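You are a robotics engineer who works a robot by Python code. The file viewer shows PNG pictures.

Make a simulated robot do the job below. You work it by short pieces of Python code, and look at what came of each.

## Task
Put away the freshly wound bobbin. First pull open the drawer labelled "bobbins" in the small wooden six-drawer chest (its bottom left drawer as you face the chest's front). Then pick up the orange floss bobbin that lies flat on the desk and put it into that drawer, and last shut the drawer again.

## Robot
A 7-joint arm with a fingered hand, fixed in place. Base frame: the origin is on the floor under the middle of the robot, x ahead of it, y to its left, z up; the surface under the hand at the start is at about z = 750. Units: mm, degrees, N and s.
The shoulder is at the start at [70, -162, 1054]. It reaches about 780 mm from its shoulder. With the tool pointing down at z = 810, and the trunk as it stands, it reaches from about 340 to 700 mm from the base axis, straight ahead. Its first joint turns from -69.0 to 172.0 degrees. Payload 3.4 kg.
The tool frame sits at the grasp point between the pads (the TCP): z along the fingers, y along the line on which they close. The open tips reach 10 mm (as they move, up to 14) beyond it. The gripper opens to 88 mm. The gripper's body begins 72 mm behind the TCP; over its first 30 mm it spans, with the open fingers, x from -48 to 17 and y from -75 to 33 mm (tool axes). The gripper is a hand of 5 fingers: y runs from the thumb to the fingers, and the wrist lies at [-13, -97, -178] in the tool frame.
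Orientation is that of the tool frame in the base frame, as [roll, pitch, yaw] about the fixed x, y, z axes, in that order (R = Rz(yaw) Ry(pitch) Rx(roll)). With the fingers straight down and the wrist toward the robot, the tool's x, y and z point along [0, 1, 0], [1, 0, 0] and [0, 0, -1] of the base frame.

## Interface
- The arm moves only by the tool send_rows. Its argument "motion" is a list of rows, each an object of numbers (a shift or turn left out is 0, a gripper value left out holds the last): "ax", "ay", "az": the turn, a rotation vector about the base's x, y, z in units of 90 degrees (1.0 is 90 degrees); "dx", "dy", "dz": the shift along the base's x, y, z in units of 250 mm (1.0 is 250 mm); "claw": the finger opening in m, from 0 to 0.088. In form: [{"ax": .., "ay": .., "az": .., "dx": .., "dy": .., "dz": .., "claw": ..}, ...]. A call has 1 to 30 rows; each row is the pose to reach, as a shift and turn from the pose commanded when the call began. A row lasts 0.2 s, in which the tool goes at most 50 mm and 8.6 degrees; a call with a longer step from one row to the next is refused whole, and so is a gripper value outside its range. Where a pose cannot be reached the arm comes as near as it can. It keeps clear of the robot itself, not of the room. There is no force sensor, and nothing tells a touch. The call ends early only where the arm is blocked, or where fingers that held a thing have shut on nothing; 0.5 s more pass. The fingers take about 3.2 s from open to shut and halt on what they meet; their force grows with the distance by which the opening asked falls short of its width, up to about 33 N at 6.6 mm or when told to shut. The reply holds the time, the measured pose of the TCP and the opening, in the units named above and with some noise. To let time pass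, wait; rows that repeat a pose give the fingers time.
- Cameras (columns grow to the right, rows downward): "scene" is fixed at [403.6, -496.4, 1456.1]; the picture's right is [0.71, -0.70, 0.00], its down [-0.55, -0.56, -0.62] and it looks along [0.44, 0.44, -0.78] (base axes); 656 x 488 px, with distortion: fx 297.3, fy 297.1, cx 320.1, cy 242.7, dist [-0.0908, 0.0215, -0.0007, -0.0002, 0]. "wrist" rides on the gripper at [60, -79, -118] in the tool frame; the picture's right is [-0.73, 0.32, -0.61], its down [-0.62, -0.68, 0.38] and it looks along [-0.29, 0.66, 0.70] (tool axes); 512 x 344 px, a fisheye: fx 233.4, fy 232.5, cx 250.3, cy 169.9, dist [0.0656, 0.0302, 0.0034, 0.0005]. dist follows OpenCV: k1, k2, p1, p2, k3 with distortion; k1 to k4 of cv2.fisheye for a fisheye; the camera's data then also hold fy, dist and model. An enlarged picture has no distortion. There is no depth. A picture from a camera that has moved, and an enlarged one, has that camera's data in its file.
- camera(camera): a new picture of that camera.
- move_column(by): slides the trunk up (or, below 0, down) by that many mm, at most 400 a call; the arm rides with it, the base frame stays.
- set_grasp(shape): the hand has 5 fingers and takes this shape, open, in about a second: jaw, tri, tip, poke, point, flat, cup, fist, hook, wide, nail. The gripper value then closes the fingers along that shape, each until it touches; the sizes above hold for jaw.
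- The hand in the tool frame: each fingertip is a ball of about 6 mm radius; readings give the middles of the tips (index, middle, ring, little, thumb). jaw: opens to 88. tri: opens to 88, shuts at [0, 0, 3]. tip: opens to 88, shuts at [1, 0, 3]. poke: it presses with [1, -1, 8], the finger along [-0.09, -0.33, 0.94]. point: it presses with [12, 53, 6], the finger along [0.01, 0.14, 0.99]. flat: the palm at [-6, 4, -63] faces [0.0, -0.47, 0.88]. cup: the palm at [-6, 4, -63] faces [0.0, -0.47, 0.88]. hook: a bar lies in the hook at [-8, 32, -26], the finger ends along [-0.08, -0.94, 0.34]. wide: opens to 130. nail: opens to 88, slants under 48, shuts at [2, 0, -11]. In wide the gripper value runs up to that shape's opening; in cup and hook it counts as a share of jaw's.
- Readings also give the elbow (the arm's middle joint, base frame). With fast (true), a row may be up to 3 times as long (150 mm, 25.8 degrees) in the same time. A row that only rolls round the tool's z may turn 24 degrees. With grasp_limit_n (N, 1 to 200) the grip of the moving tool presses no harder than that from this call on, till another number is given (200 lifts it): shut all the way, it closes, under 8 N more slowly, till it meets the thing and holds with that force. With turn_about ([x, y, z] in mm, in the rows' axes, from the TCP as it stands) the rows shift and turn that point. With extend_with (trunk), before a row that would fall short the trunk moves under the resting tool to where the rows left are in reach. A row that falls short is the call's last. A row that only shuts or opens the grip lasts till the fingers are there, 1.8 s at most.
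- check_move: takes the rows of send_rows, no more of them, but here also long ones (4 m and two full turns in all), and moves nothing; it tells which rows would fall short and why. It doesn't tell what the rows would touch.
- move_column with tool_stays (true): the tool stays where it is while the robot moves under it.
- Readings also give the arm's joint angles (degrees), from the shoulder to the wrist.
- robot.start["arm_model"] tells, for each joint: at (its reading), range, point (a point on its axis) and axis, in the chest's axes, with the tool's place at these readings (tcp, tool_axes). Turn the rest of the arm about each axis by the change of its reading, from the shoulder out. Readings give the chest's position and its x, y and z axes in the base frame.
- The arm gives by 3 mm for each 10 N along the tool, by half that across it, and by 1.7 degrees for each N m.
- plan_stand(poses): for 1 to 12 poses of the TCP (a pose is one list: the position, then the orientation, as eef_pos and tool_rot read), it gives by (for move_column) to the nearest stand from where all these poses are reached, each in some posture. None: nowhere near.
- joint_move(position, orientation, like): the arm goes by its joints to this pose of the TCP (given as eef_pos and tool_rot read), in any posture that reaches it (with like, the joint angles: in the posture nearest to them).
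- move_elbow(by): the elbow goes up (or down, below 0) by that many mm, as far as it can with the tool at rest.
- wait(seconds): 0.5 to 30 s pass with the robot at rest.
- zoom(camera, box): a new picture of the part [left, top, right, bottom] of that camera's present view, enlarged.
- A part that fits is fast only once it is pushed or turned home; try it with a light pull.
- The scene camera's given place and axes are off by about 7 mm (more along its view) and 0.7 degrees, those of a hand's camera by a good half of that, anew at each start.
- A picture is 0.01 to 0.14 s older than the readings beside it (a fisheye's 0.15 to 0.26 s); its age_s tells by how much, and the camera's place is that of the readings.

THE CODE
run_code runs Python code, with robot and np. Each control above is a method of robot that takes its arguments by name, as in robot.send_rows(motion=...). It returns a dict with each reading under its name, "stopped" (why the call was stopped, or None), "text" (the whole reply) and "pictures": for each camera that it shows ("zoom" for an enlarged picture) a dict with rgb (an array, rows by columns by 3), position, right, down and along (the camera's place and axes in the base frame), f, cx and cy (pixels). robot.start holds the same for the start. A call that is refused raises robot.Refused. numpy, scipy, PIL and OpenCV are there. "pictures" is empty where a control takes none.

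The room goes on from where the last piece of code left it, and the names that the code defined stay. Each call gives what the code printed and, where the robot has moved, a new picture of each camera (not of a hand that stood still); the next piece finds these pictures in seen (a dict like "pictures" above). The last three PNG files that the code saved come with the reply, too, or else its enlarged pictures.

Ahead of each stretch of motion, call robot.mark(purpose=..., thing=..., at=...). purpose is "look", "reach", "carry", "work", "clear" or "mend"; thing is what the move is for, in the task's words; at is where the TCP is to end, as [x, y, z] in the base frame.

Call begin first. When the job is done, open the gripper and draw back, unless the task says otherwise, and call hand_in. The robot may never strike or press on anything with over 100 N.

Request:
begin()

```text
The code runs in /workdir/runs/start0.
time: 0.0
eef_pos: [441.5, 62.9, 1040.6]
tool_rot: [179.9, -0.2, 90.0]
opening: 87.8
shape: jaw
fingertips: [[5.0, 48.6, 2.5], [-9.1, 49.4, 2.8], [-22.9, 48.9, -0.5], [-35.7, 47.7, -16.4], [-0.3, -49.6, 1.4]]
joint angles: [129.5, 13.8, -99.5, 107.8, -90.4, 80.8, -86.3]
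elbow: [310.9, -209.8, 1245.8]
trunk travel left (down, up): [-540.0, 400.0]
chest position: [1.8, -0.9, 1052.9]
chest axes: [[1.0, 0.0, -0.0007], [0.0, 1.0, 0.0008], [0.0007, -0.0008, 1.0]]
at 0 s; pictures: scene, wrist
```

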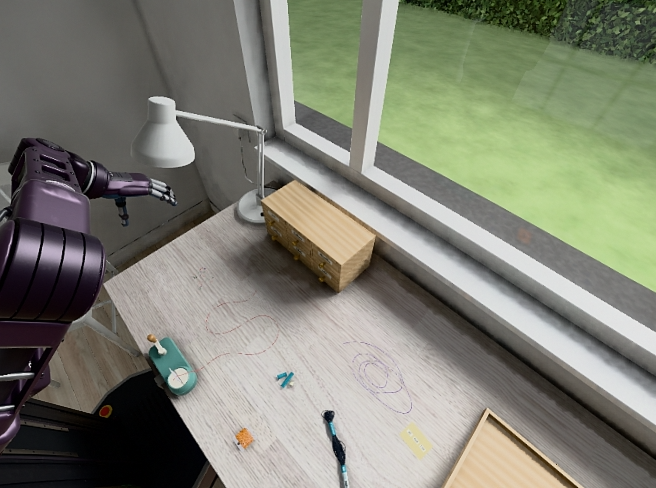

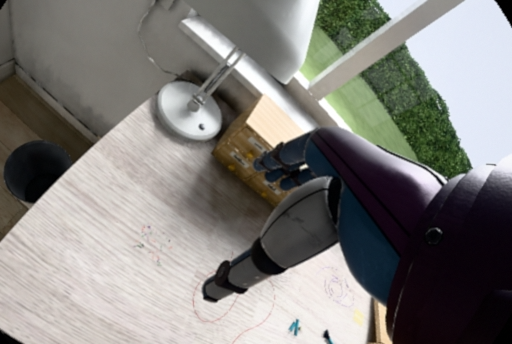

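```python
import json
print({k:v for k,v in robot.start.items() if k not in('pictures',)})
for c,p in robot.start['pictures'].items():
    print(c,{k:v for k,v in p.items() if k!='rgb'})
z1=robot.zoom(camera='scene',box=[245,170,385,300])
z2=robot.zoom(camera='scene',box=[205,405,285,465])
z3=robot.zoom(camera='wrist',box=[190,90,330,210])
for z in (z1,z2,z3):
    print(z['text']); print({k:(v if k!='rgb' else v.shape) for k,v in z['pictures']['zoom'].items()})
```

```text
{'stopped': None, 'text': 'time: 0.0\neef_pos: [441.5, 62.9, 1040.6]\ntool_rot: [179.9, -0.2, 90.0]\nopening: 87.8\nshape: jaw\nfingertips: [[5.0, 48.6, 2.5], [-9.1, 49.4, 2.8], [-22.9, 48.9, -0.5], [-35.7, 47.7, -16.4], [-0.3, -49.6, 1.4]]\njoint angles: [129.5, 13.8, -99.5, 107.8, -90.4, 80.8, -86.3]\nelbow: [310.9, -209.8, 1245.8]\ntrunk travel left (down, up): [-540.0, 400.0]\nchest position: [1.8, -0.9, 1052.9]\nchest axes: [[1.0, 0.0, -0.0007], [0.0, 1.0, 0.0008], [0.0007, -0.0008, 1.0]]', 'time': 0.0, 'eef_pos': [441.5, 62.9, 1040.6], 'tool_rot': [179.9, -0.2, 90.0], 'opening': 87.8, 'shape': 'jaw', 'fingertips': [[5.0, 48.6, 2.5], [-9.1, 49.4, 2.8], [-22.9, 48.9, -0.5], [-35.7, 47.7, -16.4], [-0.3, -49.6, 1.4]], 'joint angles': [129.5, 13.8, -99.5, 107.8, -90.4, 80.8, -86.3], 'elbow': [310.9, -209.8, 1245.8], 'trunk travel left (down, up)': [-540.0, 400.0], 'chest position': [1.8, -0.9, 1052.9], 'chest axes': [[1.0, 0.0, -0.0007], [0.0, 1.0, 0.0008], [0.0007, -0.0008, 1.0]], 'arm_model': {'at': [129.51, 13.84, -99.5, 107.75, -90.38, 80.78, -86.25], 'range': [[-66.0, 170.0], [-23.0, 147.0], [-147.0, 147.0], [2.0, 144.0], [-164.0, 164.0], [-81.0, 81.0], [-172.0, 172.0]], 'point': [[69.2, -94.2, 0.1], [69.2, -160.8, 0.2], [138.6, -182.9, 57.5], [308.7, -207.2, 191.9], [335.3, -123.1, 194.9], [343.3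, 51.7, 165.2], [376.4, 51.7, 121.3]], 'axis': [[0.0, -1.0, 0.0008], [0.6368, -0.0007, -0.771], [0.7486, -0.2387, 0.6185], [-0.5976, 0.1609, 0.7855], [0.0451, 0.9849, -0.1674], [-0.7965, -0.0657, -0.601], [0.6024, -0.0006, -0.7982]], 'slides': [False, False, False, False, False, False, False], 'tcp': [440.3, 64.2, -12.6], 'tool_axes': [[0.0001, 1.0, -0.0007], [1.0, -0.0001, 0.0007], [0.0007, -0.0007, -1.0]]}}
scene {'position': array([ 403.6, -496.4, 1456.1]), 'right': array([ 0.7108, -0.7034,  0.    ]), 'down': array([-0.5512, -0.557 , -0.6212]), 'along': array([ 0.437 ,  0.4416, -0.7836]), 'f': 297.3, 'cx': 320.1, 'cy': 242.7, 'fy': 297.1, 'dist': array([-0.0908,  0.0215, -0.0007, -0.0002,  0.    ]), 'model': 'radial', 'age_s': 0.029}
wrist {'position': array([ 362.5,  122.1, 1158.2]), 'right': array([ 0.3237, -0.7262,  0.6065]), 'down': array([-0.6819, -0.6235, -0.3826]), 'along': array([ 0.6558, -0.2897, -0.6971]), 'f': 233.4, 'cx': 250.3, 'cy': 169.9, 'fy': 232.5, 'dist': array([0.0656, 0.0302, 0.0034, 0.0005]), 'model': 'fisheye', 'age_s': 0.18}
3.72 times; it has an f, cx and cy of its own
{'position': array([ 403.6, -496.4, 1456.1]), 'right': array([ 0.7108, -0.7034,  0.    ]), 'down': array([-0.5512, -0.557 , -0.6212]), 'along': array([ 0.437 ,  0.4416, -0.7836]), 'f': 1105.7, 'cx': 347.2, 'cy': 273.2, 'age_s': 0.029, 'rgb': (489, 656, 3)}
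7.03 times; it has an f, cx and cy of its own
{'position': array([ 403.6, -496.4, 1456.1]), 'right': array([ 0.7108, -0.7034,  0.    ]), 'down': array([-0.5512, -0.557 , -0.6212]), 'along': array([ 0.437 ,  0.4416, -0.7836]), 'f': 2089.0, 'cx': 884.9, 'cy': -1175.4, 'age_s': 0.029, 'rgb': (489, 656, 3)}
3.45 times; it has an f, cx and cy of its own
{'position': array([ 362.5,  122.1, 1158.2]), 'right': array([ 0.3237, -0.7262,  0.6065]), 'down': array([-0.6819, -0.6235, -0.3826]), 'along': array([ 0.6558, -0.2897, -0.6971]), 'f': 806.0, 'cx': 218.7, 'cy': 331.0, 'age_s': 0.18, 'rgb': (512, 512, 3)}
at 0 s; pictures: 002_zoom.png, 003_zoom.png, 004_zoom.png
```

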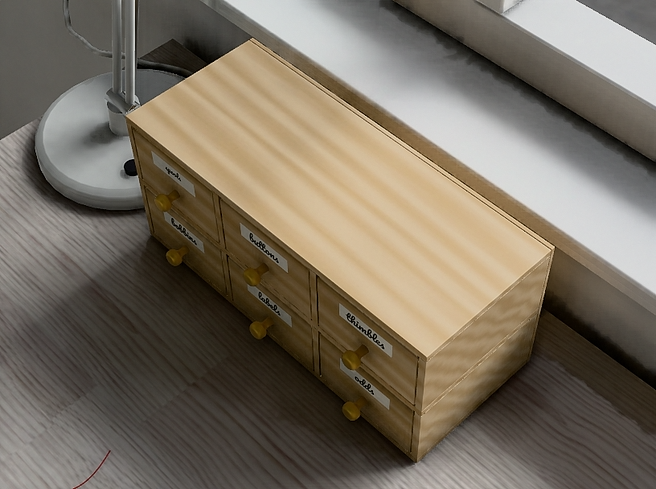

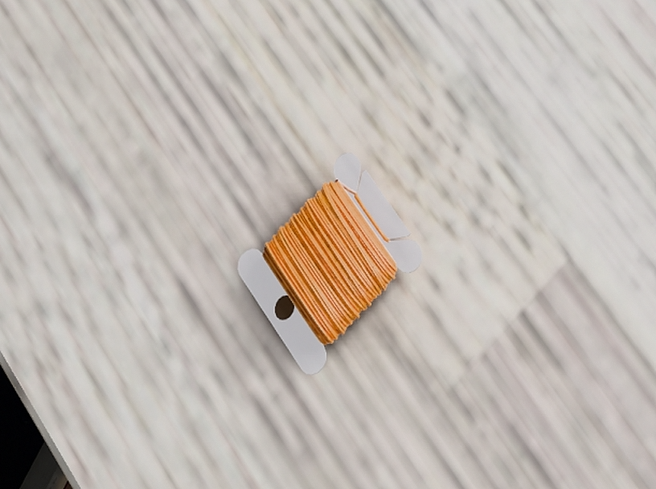

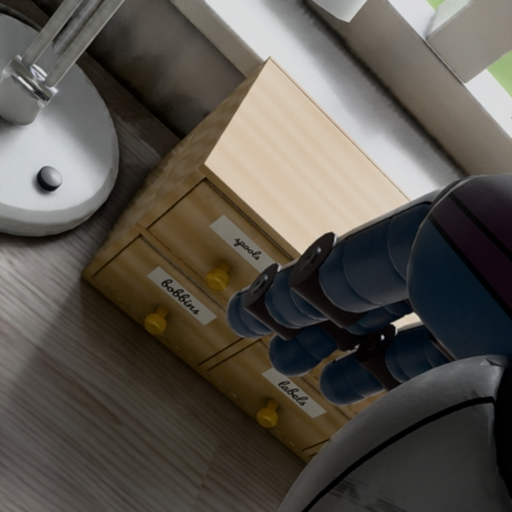

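```python
import cv2
from PIL import Image, ImageDraw
from scipy.spatial.transform import Rotation as Rot
np.set_printoptions(precision=2,suppress=True,linewidth=150)
def ray(p,u,v):
    f=p['f']; fy=p.get('fy',f)
    K=np.array([[f,0,p['cx']],[0,fy,p['cy']],[0,0,1.]])
    pt=np.array([[[u,v]]],float)
    m=p.get('model')
    if m=='radial': x,y=cv2.undistortPoints(pt,K,np.array(p['dist']))[0,0]
    elif m=='fisheye': x,y=cv2.fisheye.undistortPoints(pt,K,np.array(p['dist']))[0,0]
    else: x,y=(u-p['cx'])/f,(v-p['cy'])/fy
    d=x*np.array(p['right'])+y*np.array(p['down'])+np.array(p['along'])
    return np.array(p['position'],float),d/np.linalg.norm(d)
def proj(p,P):
    P=np.atleast_2d(np.array(P,float))-np.array(p['position'])
    Q=np.stack([P@p['right'],P@p['down'],P@p['along']],1)
    f=p['f']; fy=p.get('fy',f)
    K=np.array([[f,0,p['cx']],[0,fy,p['cy']],[0,0,1.]])
    m=p.get('model')
    if m=='radial': return cv2.projectPoints(Q,np.zeros(3),np.zeros(3),K,np.array(p['dist']))[0][:,0]
    if m=='fisheye': return cv2.fisheye.projectPoints(Q[None],np.zeros(3),np.zeros(3),K,np.array(p['dist']))[0][0]
    return np.stack([f*Q[:,0]/Q[:,2]+p['cx'],fy*Q[:,1]/Q[:,2]+p['cy']],1)
def onz(p,u,v,z):
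    o,d=ray(p,u,v); return o+d*(z-o[2])/d[2]
def tri(*rs):
    A=np.zeros((3,3));b=np.zeros(3)
    for o,d in rs:
        M=np.eye(3)-np.outer(d,d);A+=M;b+=M@o
    P=np.linalg.solve(A,b)
    return P,[round(float(np.linalg.norm(np.cross(P-o,d))),1) for o,d in rs]
Z1,Z2,Z3=[z['pictures']['zoom'] for z in (z1,z2,z3)]
pairs={'TFL':((126,115),(202,166)),'TBL':((252,39),(270,58)),'BFL':((152,236),(82,274)),'bob':((174,257),(154,323)),'spool':((163,202),(216,280)),'labels':((258,329),(267,417)),'lampsw':((131,167),(50,178))}
for k,(a,b) in pairs.items(): print(k,*tri(ray(Z1,*a),ray(Z3,*b)))
for k,a in {'BFL':(152,236),'BFR':(416,461),'BBR':(530,360)}.items(): print(k,onz(Z1,*a,750))
for a in [(240,255),(315,374),(421,260),(347,153),(332,182),(264,250),(328,345),(397,268),(284,308)]: print(a,onz(Z2,*a,752))
za=robot.zoom(camera='scene',box=[255,195,310,250])
zb=robot.zoom(camera='scene',box=[90,80,290,240])
zc=robot.zoom(camera='wrist',box=[205,125,275,185])
```

```text
TFL [715.54  56.38 875.81] [0.2, 0.2]
TBL [842.22  55.56 877.25] [1.2, 1.2]
BFL [715.45  55.22 736.99] [0.7, 0.7]
bob [700.76   2.82 764.91] [0.7, 0.7]
spool [700.38   2.36 831.97] [0.4, 0.4]
labels [ 699.25 -100.2   768.04] [1.4, 1.4]
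lampsw [741.2  111.68 760.84] [0.6, 0.6]
BFL [709.17  44.74 750.  ]
BFR [ 711.43 -255.59  750.  ]
BBR [ 837.29 -257.53  750.  ]
(240, 255) [ 310.5  -334.87  752.  ]
(315, 374) [ 309.82 -371.71  752.  ]
(421, 260) [ 345.67 -371.29  752.  ]
(347, 153) [ 345.93 -335.99  752.  ]
(332, 182) [ 338.79 -338.74  752.  ]
(264, 250) [ 315.92 -338.6   752.  ]
(328, 345) [ 316.05 -368.92  752.  ]
(397, 268) [ 339.82 -368.09  752.  ]
(284, 308) [ 312.26 -353.59  752.  ]
at 0 s; pictures: 005_zoom.png, 006_zoom.png, 007_zoom.png
```

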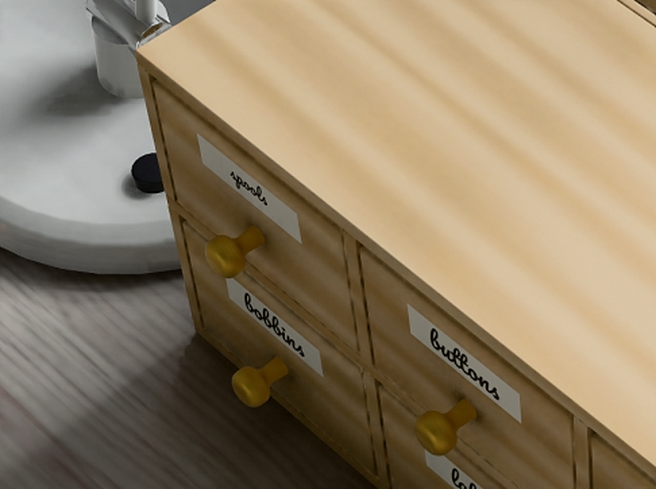

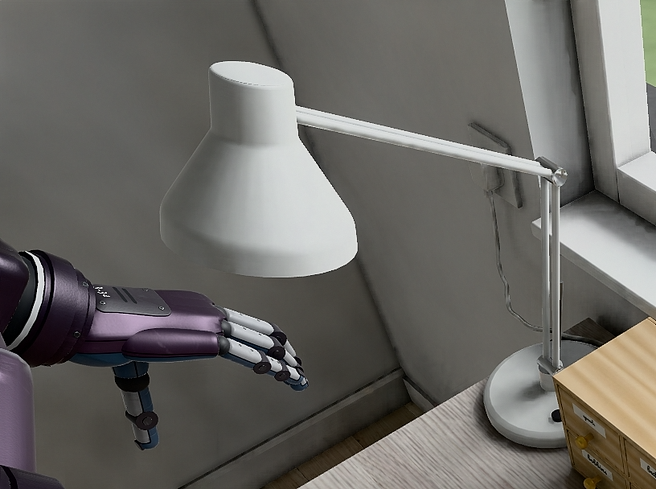

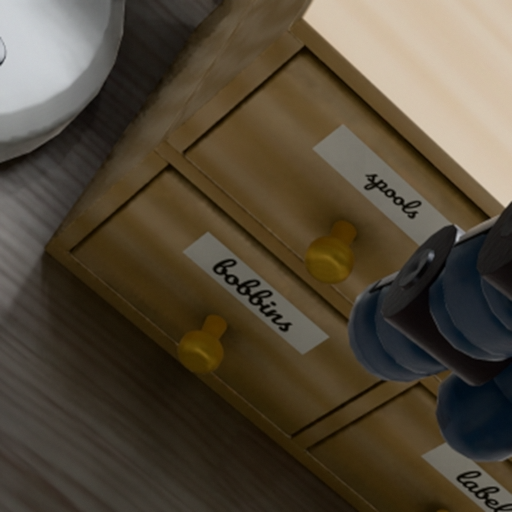

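```python
ZA,ZB,ZC=[z['pictures']['zoom'] for z in (za,zb,zc)]
def Z(cam,box): return robot.zoom(camera=cam,box=box)['pictures']['zoom']
S0=robot.start['pictures']['scene'];W0=robot.start['pictures']['wrist']
ZD=Z('wrist',[130,0,340,140])
ZE=Z('scene',[105,170,190,235])
def Rof(r): return Rot.from_euler('xyz',r,degrees=True).as_matrix()
R0=Rof(robot.start['tool_rot']);P0=np.array(robot.start['eef_pos'])
tips=np.array(robot.start['fingertips'])@R0.T+P0
def show(p,pts,name,s=1,col=(255,0,0),r=3):
    im=Image.fromarray(p['rgb']); im=im.resize((im.width*s,im.height*s),Image.LANCZOS); d=ImageDraw.Draw(im)
    if pts is not None:
        for u,v in proj(p,pts):
            u=(u+.5)*s-.5;v=(v+.5)*s-.5
            d.ellipse([u-r,v-r,u+r,v+r],outline=col)
    im.save(name)
print(tips, proj(ZE,tips), proj(W0,tips))
show(ZE,tips,'a.png',2);show(W0,tips,'b.png',2);show(ZD,None,'c.png',1)
```

```text
[[ 490.1    67.91 1038.2 ]
 [ 490.9    53.81 1037.85]
 [ 490.4    40.   1041.11]
 [ 489.17   27.14 1056.96]
 [ 391.9    62.61 1039.11]] [[446.34 191.94]
 [471.71 214.81]
 [487.74 230.66]
 [481.89 213.6 ]
 [112.76 370.71]] [[260.34 160.62]
 [272.81 171.21]
 [287.03 180.6 ]
 [311.65 184.45]
 [214.82 283.34]]
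at 0 s; pictures: a.png, b.png, c.png
```

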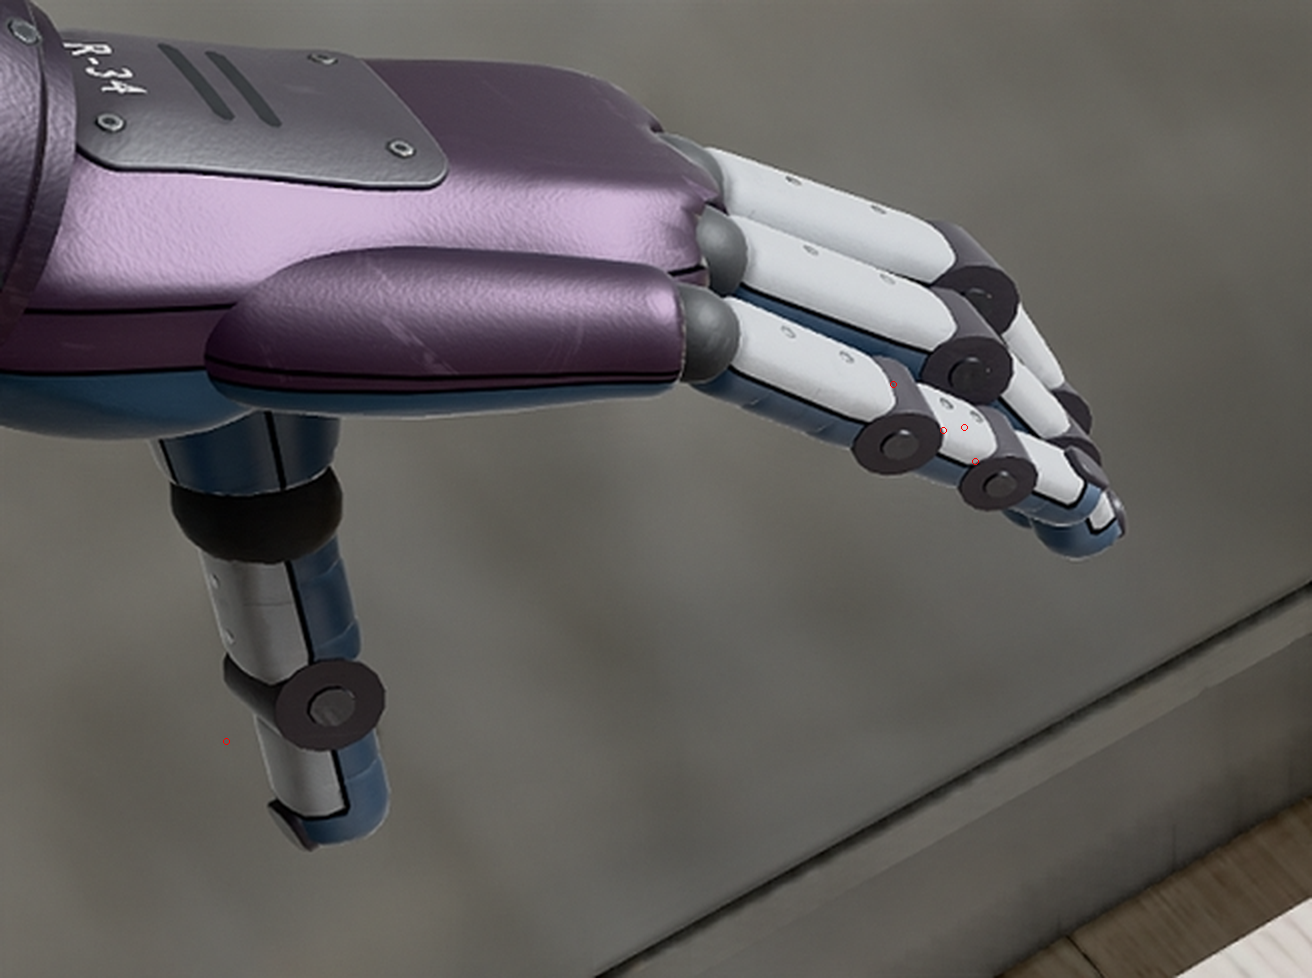

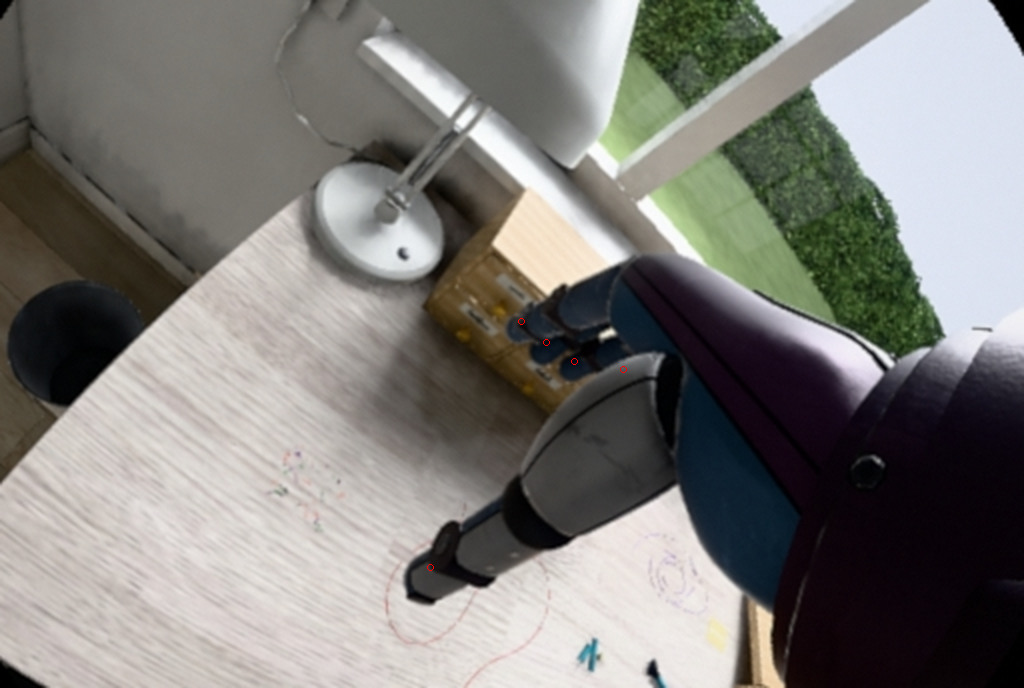

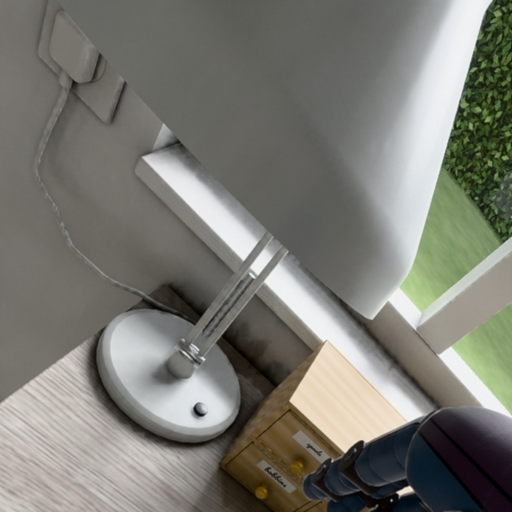

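```python
SA=Z('scene',[170,250,240,305]); WA=Z('wrist',[120,210,190,280])
SB=Z('scene',[255,355,315,400]); WB=Z('wrist',[275,300,345,343])
def grid(p,name,s=1,step=50):
    im=Image.fromarray(p['rgb']); im=im.resize((im.width*s,im.height*s),Image.LANCZOS); im.save(name)
def side(ps,name):
    ims=[Image.fromarray(p['rgb']) for p in ps]
    W=sum(i.width for i in ims);H=max(i.height for i in ims)
    o=Image.new('RGB',(W,H));x=0
    for i in ims:o.paste(i,(x,0));print(name,'offset',x,i.size);x+=i.width
    o.save(name)
side([SA,WA],'a.png');side([SB,WB],'b.png')
SC=Z('scene',[190,285,300,375]); WC=Z('wrist',[175,255,290,343])
side([SC,WC],'c.png')
```

```text
a.png offset 0 (656, 489)
a.png offset 656 (512, 512)
b.png offset 0 (656, 489)
b.png offset 656 (512, 512)
c.png offset 0 (656, 489)
c.png offset 656 (512, 512)
at 0 s; pictures: a.png, b.png, c.png
```

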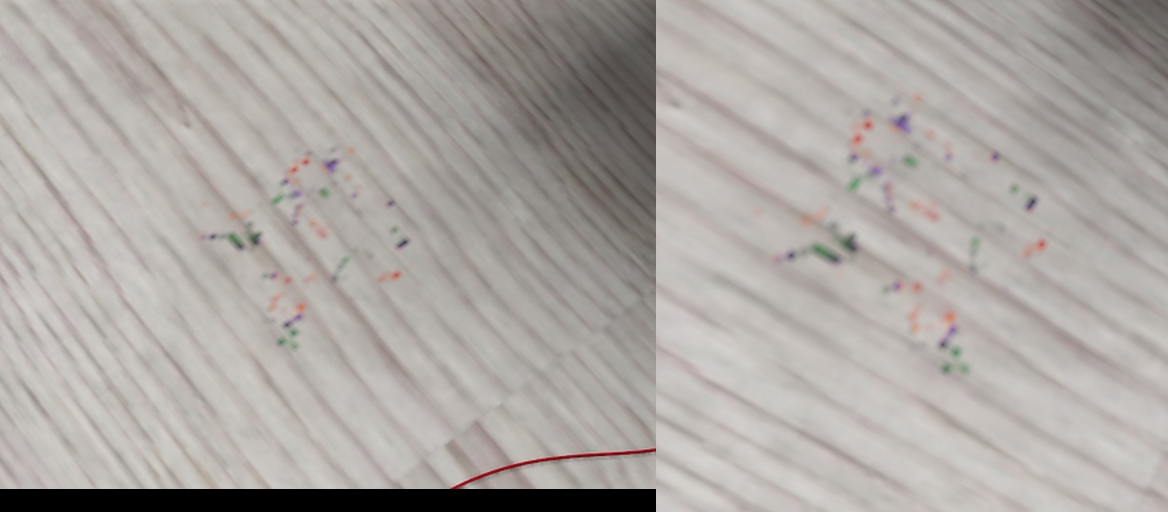

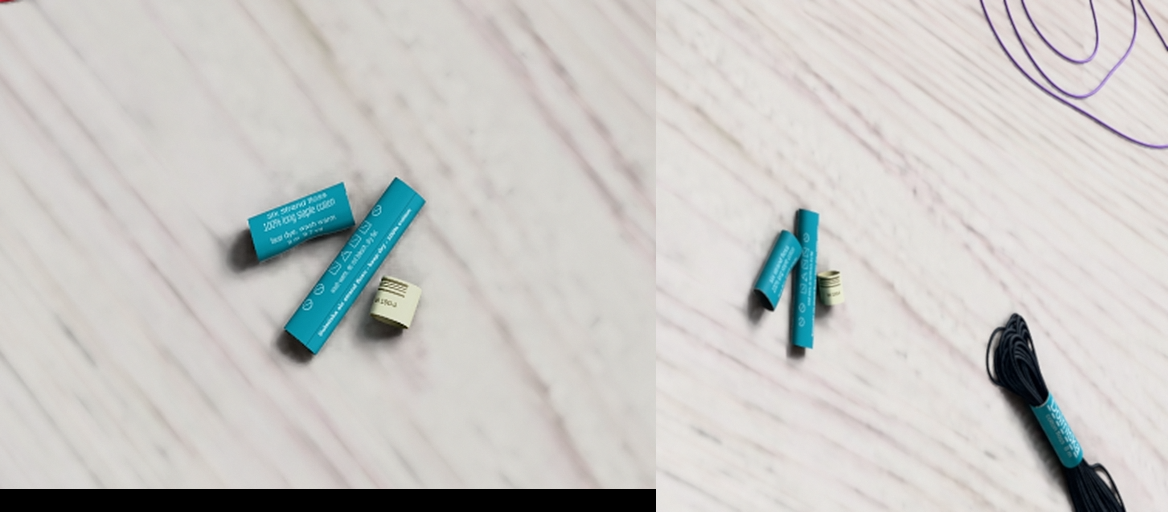

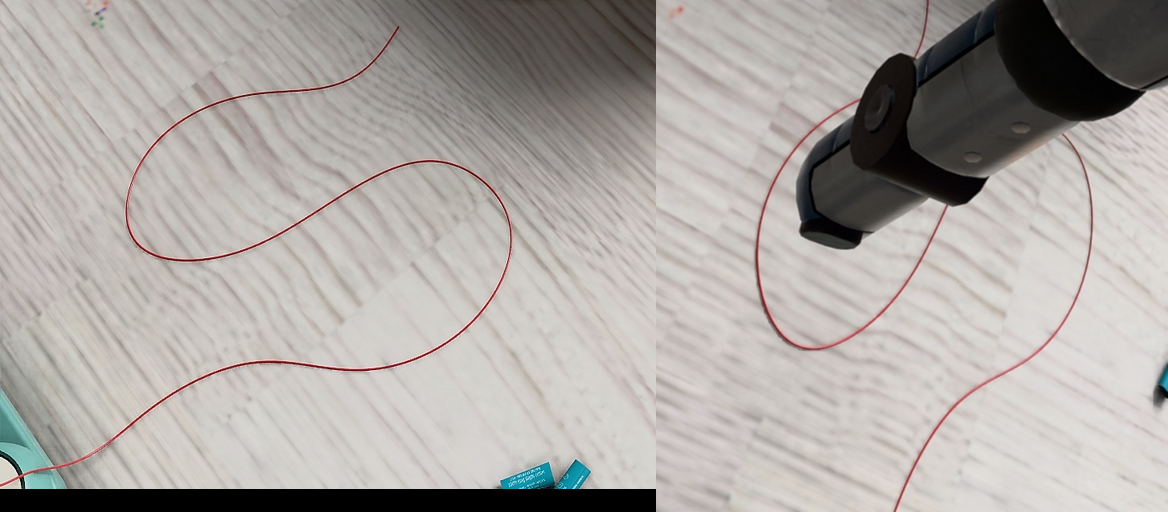

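```python
SD=Z('scene',[385,410,450,470]); WD=Z('wrist',[330,290,390,343])
side([SD,WD],'a.png')
SE=Z('scene',[220,100,300,175]); WE=Z('wrist',[135,0,225,70])
side([SE,WE],'b.png')
WF=Z('wrist',[240,135,320,205]); WG=Z('wrist',[180,245,260,320])
show(WF,tips,'t1.png');show(WG,tips,'t2.png')
side([{'rgb':np.array(Image.open('t1.png'))},{'rgb':np.array(Image.open('t2.png'))}],'c.png')
side([SD,WD],'a.png');side([SE,WE],'b.png')
```

```text
a.png offset 0 (656, 489)
a.png offset 656 (512, 512)
b.png offset 0 (656, 489)
b.png offset 656 (512, 512)
c.png offset 0 (512, 512)
c.png offset 512 (512, 512)
a.png offset 0 (656, 489)
a.png offset 656 (512, 512)
b.png offset 0 (656, 489)
b.png offset 656 (512, 512)
at 0 s; pictures: c.png, a.png, b.png
```

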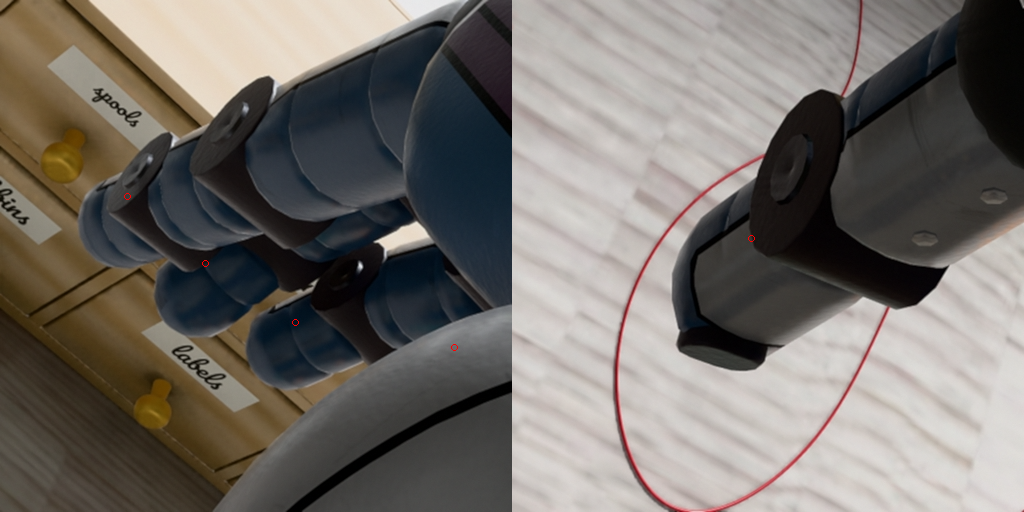

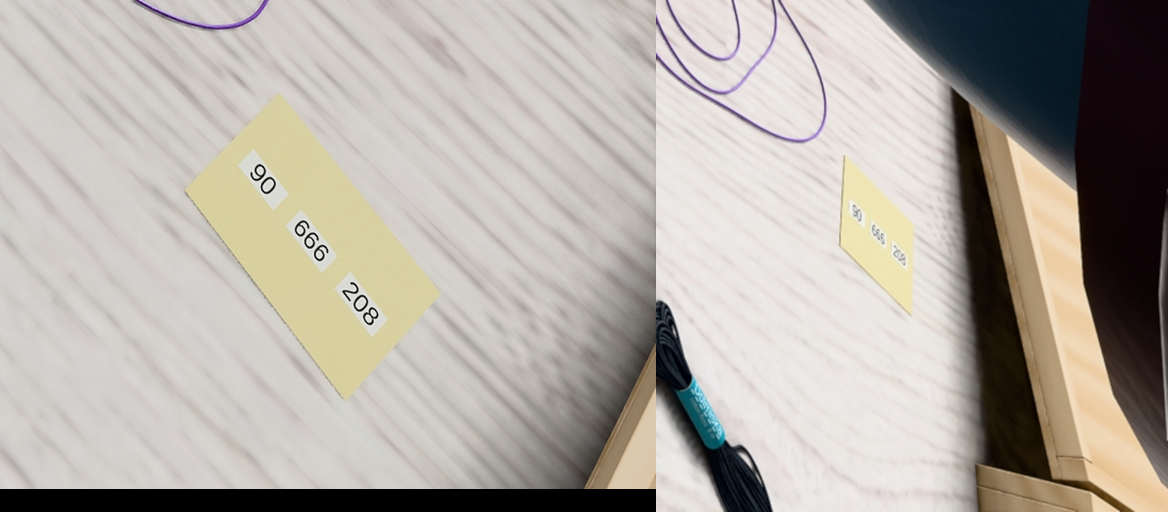

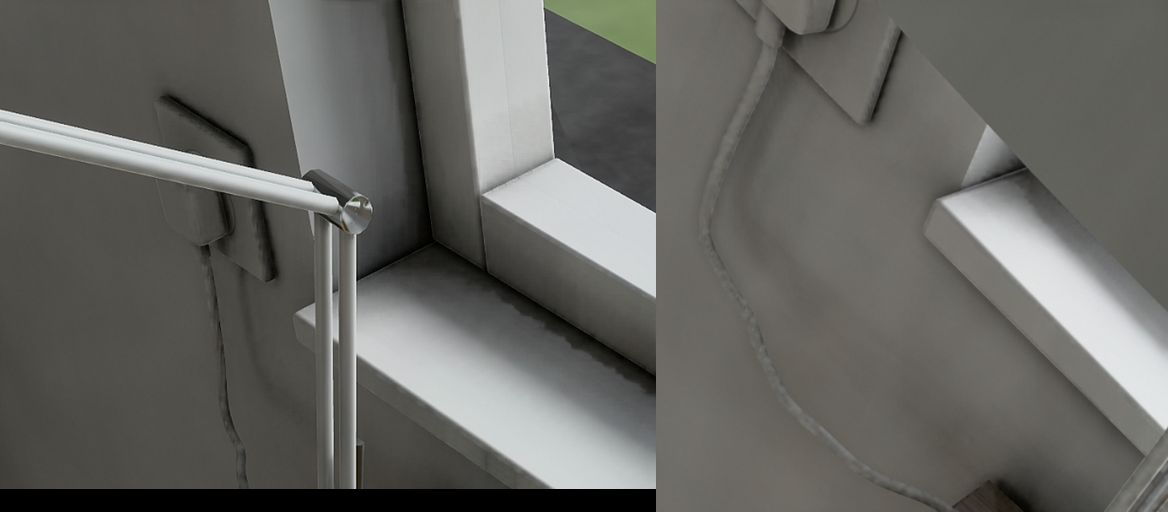

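```python
from scipy.optimize import least_squares
def camR(p): return np.stack([p['right'],p['down'],p['along']],1)
def is_scene(p): return np.linalg.norm(np.array(p['position'])-S0['position'])<1
def corr(p,c):
    R=camR(p); R2=R@Rot.from_rotvec(np.radians(c[3:])).as_matrix()
    q=dict(p); q['position']=np.array(p['position'])+R@c[:3]; q['right'],q['down'],q['along']=R2.T; return q
free={ # name: list of (pic,u,v), on desk?
 'm1':([(SA,306,161),(WA,212,125)],0),'m2':([(SA,397,275),(WA,386,244)],0),'m3':([(SA,281,343),(WA,290,369)],0),'m4':([(SA,213,237),(WA,135,256)],0),'m5':([(SA,390,204),(WA,339,156)],0),
 't1':([(SB,377,210),(WB,151,238)],None),'t2':([(SB,308,304),(WB,145,322)],None),'t3':([(SB,313,354),(WB,156,349)],None),
 'y1':([(SD,279,94),(WD,189,155)],0.3),'y2':([(SD,185,190),(WD,183,245)],0.3),'y3':([(SD,345,400),(WD,256,317)],0.3),'y4':([(SD,440,294),(WD,258,226)],0.3),
 'sill':([(SE,294,315),(WE,282,199)],None),
 'kb':([(ZA,250,387),(ZC,200,353)],None),'ks':([(ZA,225,256),(ZC,329,259)],None),'kl':([(Z1,258,329),(WF,152,411)],None),
}
front={'lb1':[(ZA,323,376),(ZC,304,354)],'lb2':[(ZA,319,350),(ZC,329,336)],'ls1':[(ZA,197,134),(ZC,343,124)],'ls2':[(ZA,203,163),(ZC,313,149)]}
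boxobs=[((0,0,1),Z1,126,115),((0,0,1),ZA,136,49),((0,0,1),Z3,202,166),((0,0,1),ZC,303,18),((1,0,1),Z1,252,39),((1,0,1),Z3,270,58),((0,0,0),ZA,198,333),((0,0,0),ZC,45,248),((0,1,1),Z1,427,357),((0,1,0),Z1,416,462),((1,1,1),Z1,555,247),((1,1,0),Z1,530,361)]
known=[(tips[0],WF,122,225,2),(tips[1],WF,198,294,2),(tips[2],WF,288,346,2),(tips[4],WG,216,285,3),(tips[4],ZE,172,402,2.5),(tips[3],ZE,537,245,2.5),(tips[2],ZE,542,261,2.5)]
def rayerr(p,u,v,P):
    o,d=ray(p,u,v); e=(P-o)-d*((P-o)@d); return e
def solve(verbose=True):
    names=list(free); fn=list(front)
    x0=np.concatenate([np.zeros(12),[750,715,55,0,127,305,135]]+[tri(*[ray(*o) for o in free[n][0]])[0] for n in names]+[tri(*[ray(*o) for o in front[n]])[0] for n in fn])
    def res(x):
        cs,cw=x[:6],x[6:12]; zd,bx,by,yaw,D,W,H=x[12:19]
        C=lambda p: corr(p,cs if is_scene(p) else cw)
        r=[cs/[6,6,10,.6,.6,.6],cw/[3,3,4,.35,.35,.35],[(zd-750)/6]]
        ex=np.array([np.cos(np.radians(yaw)),np.sin(np.radians(yaw)),0]);ey=np.array([ex[1],-ex[0],0]);O=np.array([bx,by,zd])
        for i,n in enumerate(names):
            P=x[19+3*i:22+3*i]
            for p,u,v in free[n][0]: r.append(rayerr(C(p),u,v,P)/0.6)
            if free[n][1] is not None: r.append([(P[2]-zd-free[n][1])/0.3])
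        k=19+3*len(names)
        for i,n in enumerate(fn):
            P=x[k+3*i:k+3+3*i]
            for p,u,v in front[n]: r.append(rayerr(C(p),u,v,P)/0.6)
            r.append([(P-O)@ex/1.5])
        for (a,b,c),p,u,v in boxobs: r.append(rayerr(C(p),u,v,O+a*D*ex+b*W*ey+np.array([0,0,c*H]))/1.0)
        for P,p,u,v,s in known: r.append(rayerr(C(p),u,v,P)/s)
        return np.concatenate(r)
    s=least_squares(res,x0); x=s.x
    sd=np.sqrt(np.diag(np.linalg.inv(s.jac.T@s.jac)))
    if verbose:
        print('cost',s.cost,'scene',x[:6],'wrist',x[6:12]);print('zd,bx,by,yaw,D,W,H',x[12:19],sd[12:19])
        for i,n in enumerate(names+fn): print(n,x[19+3*i:22+3*i],sd[19+3*i:22+3*i])
        print(res(x)[-3*len(known):].reshape(-1,3))
    return x
X=solve()
def C(p): return corr(p,X[:6] if is_scene(p) else X[6:12])
zd=X[12]
for a in [(240,255),(315,374),(421,260),(347,153),(332,182),(264,250),(328,345),(397,268),(284,308)]: print(a,onz(C(Z2),*a,zd+4))
```

```text
cost 8.236566480482567 scene [-6.42 -1.9  -7.55  0.4  -0.3   0.1 ] wrist [ 0.77 -2.67 -1.1   0.32  0.01  0.01]
zd,bx,by,yaw,D,W,H [754.9  706.27  61.4   -0.   126.9  308.19 135.45] [3.13 2.64 1.68 0.31 1.42 2.81 1.47]
m1 [483.14  87.6  754.95] [1.42 1.27 3.15]
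m2 [481.1   28.05 754.91] [1.39 1.25 3.14]
m3 [441.72  32.36 754.88] [1.37 1.23 3.14]
m4 [446.18  82.93 754.91] [1.38 1.25 3.15]
m5 [494.22  53.43 754.91] [1.43 1.23 3.14]
t1 [ 471.78 -313.48  758.45] [2.16 3.54 3.05]
t2 [ 448.55 -317.33  757.72] [2.18 3.56 3.05]
t3 [ 443.2  -325.46  756.78] [2.21 3.63 3.06]
y1 [ 591.22 -569.38  755.19] [3.37 5.97 3.15]
y2 [ 552.3  -563.76  755.13] [3.23 5.88 3.14]
y3 [ 543.89 -622.22  755.23] [3.46 6.43 3.15]
y4 [ 582.64 -627.79  755.24] [3.57 6.52 3.15]
sill [870.25 325.96 863.26] [4.46 3.33 2.75]
kb [691.99   8.44 780.97] [2.59 1.73 3.04]
ks [692.66   8.66 845.99] [2.54 1.71 2.48]
kl [692.92 -91.88 780.86] [2.62 2.18 3.  ]
lb1 [705.61 -16.28 796.36] [2.67 1.85 2.89]
lb2 [705.87 -16.03 809.29] [2.66 1.84 2.78]
ls1 [705.79  33.   874.28] [2.63 1.7  2.26]
ls2 [705.71  32.94 860.95] [2.63 1.7  2.37]
[[-0.08  0.02 -0.09]
 [ 0.11  0.08  0.07]
 [-0.21 -0.16 -0.11]
 [ 0.58 -0.21  0.23]
 [ 0.27  0.27  0.35]
 [-0.16  0.32  0.37]
 [-0.23  0.32  0.36]]
(240, 255) [ 304.   -326.43  758.9 ]
(315, 374) [ 303.44 -363.4   758.9 ]
(421, 260) [ 339.34 -362.91  758.9 ]
(347, 153) [ 339.51 -327.47  758.9 ]
(332, 182) [ 332.36 -330.25  758.9 ]
(264, 250) [ 309.44 -330.16  758.9 ]
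(328, 345) [ 309.66 -360.6   758.9 ]
(397, 268) [ 333.47 -359.7   758.9 ]
(284, 308) [ 305.83 -345.22  758.9 ]
at 0 s; pictures: none, as the robot has not moved
```

```python
rimS=[(160,230),(168,247),(190,261),(225,272),(262,277),(300,275),(335,267),(352,256),(357,245)]
rimW=[(57,2),(120,78),(180,143),(270,232),(330,288),(370,318)]
def circ(c,n,r,N=400):
    n=n/np.linalg.norm(n);a=np.cross(n,[0,1,0]);a/=np.linalg.norm(a);b=np.cross(n,a)
    t=np.linspace(0,2*np.pi,N)[:,None];return c+r*(np.cos(t)*a+np.sin(t)*b)
def res(x):
    Cc=circ(x[:3],np.array([x[3],x[4],1.]),x[5],3000);r=[]
    for p,L in((C(ZB),rimS),(C(ZD),rimW)):
        for u,v in L:
            o,d=ray(p,u,v); r.append(np.linalg.norm(np.cross(Cc-o,d),axis=1).min())
    return np.array(r+[x[3]*3,x[4]*3])
for init in ([500,100,1100],[520,180,1080],[480,0,1150]):
    s=least_squares(res,init+[0,0,70],diff_step=1e-3,x_scale=[10,10,10,.1,.1,10]);print(s.x,s.cost)
lamp=s.x
print('lamp post',tri(ray(C(ZB),549,378),ray(C(ZD),181,366)))
for y in (100,130,160): 
    for nm,(u,v) in {'top':(250,72),'elbow':(555,175)}.items():
        o,d=ray(C(ZB),u,v); print(y,nm,o+d*(y-o[1])/d[1])
print('desk corner',onz(C(S0),104,283,zd),onz(C(S0),228,487,zd))
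for n,(u,v,h) in {'winder1':(150,350,20),'winder2':(168,336,20),'winder3':(198,380,20),'winder4':(180,395,20),'crank':(151,338,60),'tray':(487,408,20),'skein':(328,412,5),'skein2':(345,485,5)}.items(): print(n,onz(C(S0),u,v,zd+h))
SF=Z('scene',[130,320,220,405]); SG=Z('scene',[0,100,240,488])
```

```text
[ 515.01  -38.13 1169.31    0.52    0.55  222.18] 47.301372141702664
[ 540.21  161.83 1080.57    0.36   -0.     67.18] 1.7744591068360356
[ 434.13  -17.37 1201.53    0.54    0.57  162.68] 49.08374065288155
lamp post (array([756.37, 161.6 , 785.99]), [1.6, 1.6])
100 top [ 564.03  100.   1218.33]
100 elbow [ 773.02  100.   1061.48]
130 top [ 572.47  130.   1205.97]
130 elbow [ 792.02  130.   1041.19]
160 top [ 580.92  160.   1193.6 ]
160 elbow [ 811.02  160.   1020.91]
desk corner [245.81 247.46 754.9 ] [ 246.51 -390.07  754.9 ]
winder1 [264.68 -45.8  774.9 ]
winder2 [314.14 -44.21 774.9 ]
winder3 [ 314.53 -185.52  774.9 ]
winder4 [ 268.24 -185.77  774.9 ]
crank [286.9  -47.03 814.9 ]
tray [ 717.5  -669.29  774.9 ]
skein [ 478.82 -429.72  759.9 ]
skein2 [ 409.91 -543.12  759.9 ]
at 0 s; pictures: 022_zoom.png, 023_zoom.png
```

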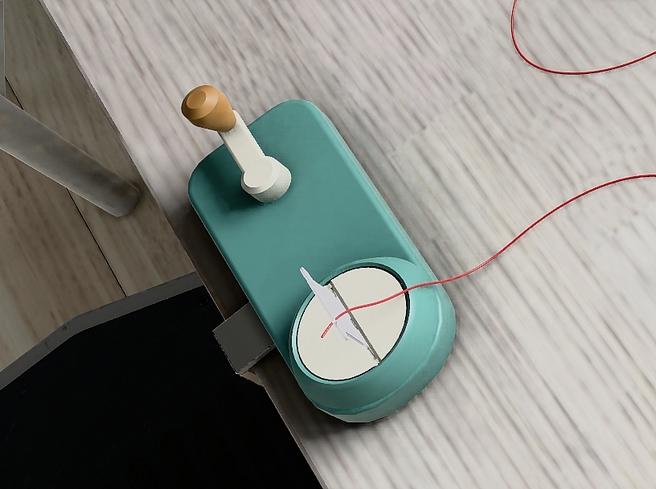

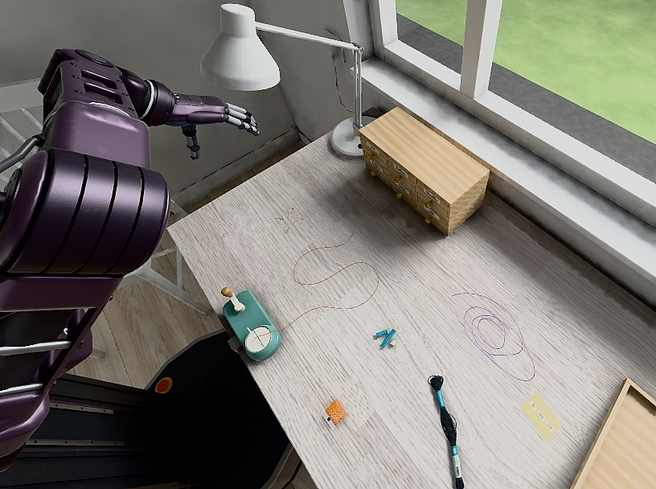

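```python
print('neck base',tri(ray(C(ZA),281,367),ray(C(ZC),216,325)), tri(ray(C(ZA),255,236),ray(C(ZC),344,230)))
print('mm/px',np.linalg.norm(np.array([692,8,781])-ZA['position'])/ZA['f'],np.linalg.norm(np.array([692,8,781])-ZC['position'])/ZC['f'])
def onx(p,u,v,x):
    o,d=ray(p,u,v); return o+d*(x-o[0])/d[0]
for a in [(69,251),(168,165),(291,436),(182,153),(304,47)]: print(a,onx(C(ZC),*a,706.3))
AM=robot.start['arm_model']
def fk(q,chest=np.array([1.8,-0.9,1052.9])):
    R=np.eye(3);t=np.zeros(3);pts=[]
    for i in range(7):
        a=np.array(AM['axis'][i]);a/=np.linalg.norm(a);p=np.array(AM['point'][i])
        pts.append(R@p+t+chest)
        Ri=Rot.from_rotvec(a*np.radians(q[i]-AM['at'][i])).as_matrix()
        t=t+R@(p-Ri@p);R=R@Ri
    return R@np.array(AM['tcp'])+t+chest,R@np.array(AM['tool_axes']).T,np.array(pts)
Rdown=np.array([[0,1,0],[1,0,0],[0,0,-1.]]).T
def Rx(a):return Rot.from_euler('x',a,degrees=True).as_matrix()
def Ry(a):return Rot.from_euler('y',a,degrees=True).as_matrix()
def Rz(a):return Rot.from_euler('z',a,degrees=True).as_matrix()
def eul(R):return Rot.from_matrix(R).as_euler('xyz',degrees=True)
cmdP=P0.copy();cmdR=Rdown.copy()
def row(P,R,claw=None):
    d=(np.array(P)-cmdP)/250;a=Rot.from_matrix(R@cmdR.T).as_rotvec(degrees=True)/90
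    r=dict(dx=float(d[0]),dy=float(d[1]),dz=float(d[2]),ax=float(a[0]),ay=float(a[1]),az=float(a[2]))
    if claw is not None:r['claw']=float(claw)/1000
    return r
K=np.array([692,8.4,781.])
for nm,R in {'A45,0':Ry(-45)@Rz(-90)@Rdown,'A45,8':Rz(8)@Ry(-45)@Rz(-90)@Rdown,'A40,5':Rz(5)@Ry(-50)@Rz(-90)@Rdown,'C':Rx(-20)@Ry(-65)@Rz(90)@Rdown}.items():
    P=K-5*R[:,2]
    print(nm,'wrist',P+R@[-13,-97,-178],'cam',P+R@[60,-79,-118])
    print(robot.check_move(motion=[row(P+[-70,0,30],R),row(P,R),row(P+[-95,0,0],R)])['text'])
```

```text
neck base (array([705.28,   8.22, 780.61]), [0.0, 0.0]) (array([705.04,   8.68, 846.26]), [0.4, 0.4])
mm/px 0.3393029509278157 0.3064926675357175
(69, 251) [706.3   55.85 761.5 ]
(168, 165) [706.3   55.76 818.69]
(291, 436) [706.3  -38.37 761.7 ]
(182, 153) [706.3   55.72 826.04]
(304, 47) [706.3   55.64 884.4 ]
A45,0 wrist [553.41 105.4  901.21] cam [647.45  87.4  910.4 ]
every row is in reach
fingertips at the last pose, as now bent (base frame): [[598.0, -40.0, 787.0], [589.0, -41.0, 776.0], [577.0, -41.0, 769.0], [556.0, -39.0, 771.0], [594.0, 59.0, 784.0]]
A45,8 wrist [541.26  85.17 901.21] cam [636.89  80.43 910.4 ]
every row is in reach
fingertips at the last pose, as now bent (base frame): [[605.0, -40.0, 787.0], [596.0, -42.0, 776.0], [584.0, -43.0, 769.0], [563.0, -44.0, 771.0], [587.0, 58.0, 784.0]]
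A40,5 wrist [535.57  92.08 888.67] cam [629.67  82.25 906.03]
every row is in reach
fingertips at the last pose, as now bent (base frame): [[602.0, -40.0, 787.0], [594.0, -42.0, 776.0], [582.0, -43.0, 767.0], [562.0, -42.0, 767.0], [589.0, 58.0, 784.0]]
C wrist [531.64 -52.27 897.92] cam [555.17 -66.66 805.77]
would fall short: row 1, 2, 3 (row 1: joint 5, 7 at its end (1 is at the shoulder); short by 7.0 mm and 3.0 degrees; another posture of the arm reaches the last pose; with extend_with the robot looks for a place from which the rows are in reach)
fingertips at the last pose, as now bent (base frame): [[592.0, 54.0, 762.0], [599.0, 59.0, 773.0], [602.0, 64.0, 786.0], [593.0, 68.0, 804.0], [593.0, -38.0, 800.0]]
at 0 s; pictures: scene, wrist
```

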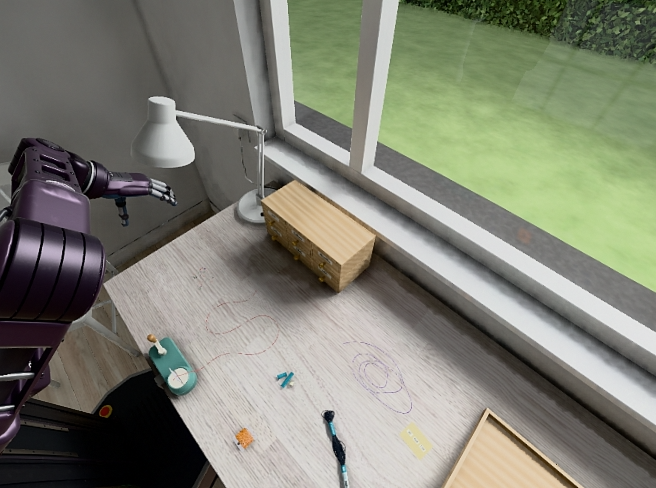

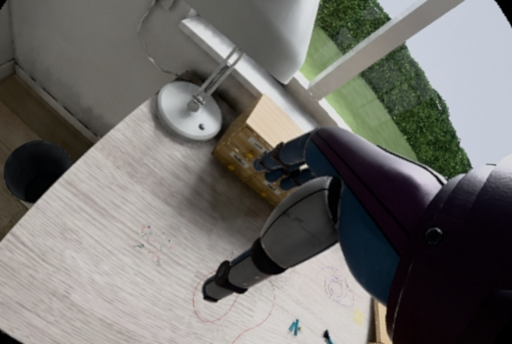

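```python
rng=np.array(AM['range'])
def ik(P,R,q0,chest=np.array([1.8,-0.9,1052.9]),w=0.02):
    def r(q):
        p,Rq,_=fk(q,chest); return np.concatenate([p-P,3*Rot.from_matrix(Rq@R.T).as_rotvec(degrees=True),w*(q-q0)])
    s=least_squares(r,np.clip(q0,rng[:,0]+.01,rng[:,1]-.01),bounds=(rng[:,0],rng[:,1]));return s.x,np.linalg.norm(r(s.x)[:6])
robot.mark(purpose='reach',thing='knob of the bobbins drawer',at=[689,8,784])
r=robot.set_grasp(shape='tri');print(r['text'])
H1=Z('scene',[95,160,190,235]);H2=Z('wrist',[180,100,380,320])
```

```text
time: 0.9
eef_pos: [441.5, 62.6, 1040.4]
tool_rot: [-180.0, -0.2, 90.0]
opening: 86.2
shape: tri
fingertips: [[7.3, 48.8, 2.0], [-7.5, 49.8, 2.9], [-21.5, -5.4, -42.6], [-30.8, -7.2, -46.3], [-0.3, -49.6, 1.4]]
joint angles: [129.5, 13.9, -99.5, 107.8, -90.4, 80.7, -86.2]
elbow: [310.3, -208.7, 1245.9]
trunk travel left (down, up): [-540.0, 400.0]
chest position: [1.7, -0.9, 1052.9]
chest axes: [[1.0, 0.0, -0.0007], [0.0, 1.0, 0.0009], [0.0007, -0.0009, 1.0]]
at 1 s; pictures: scene, wrist, 030_zoom.png, 031_zoom.png
```

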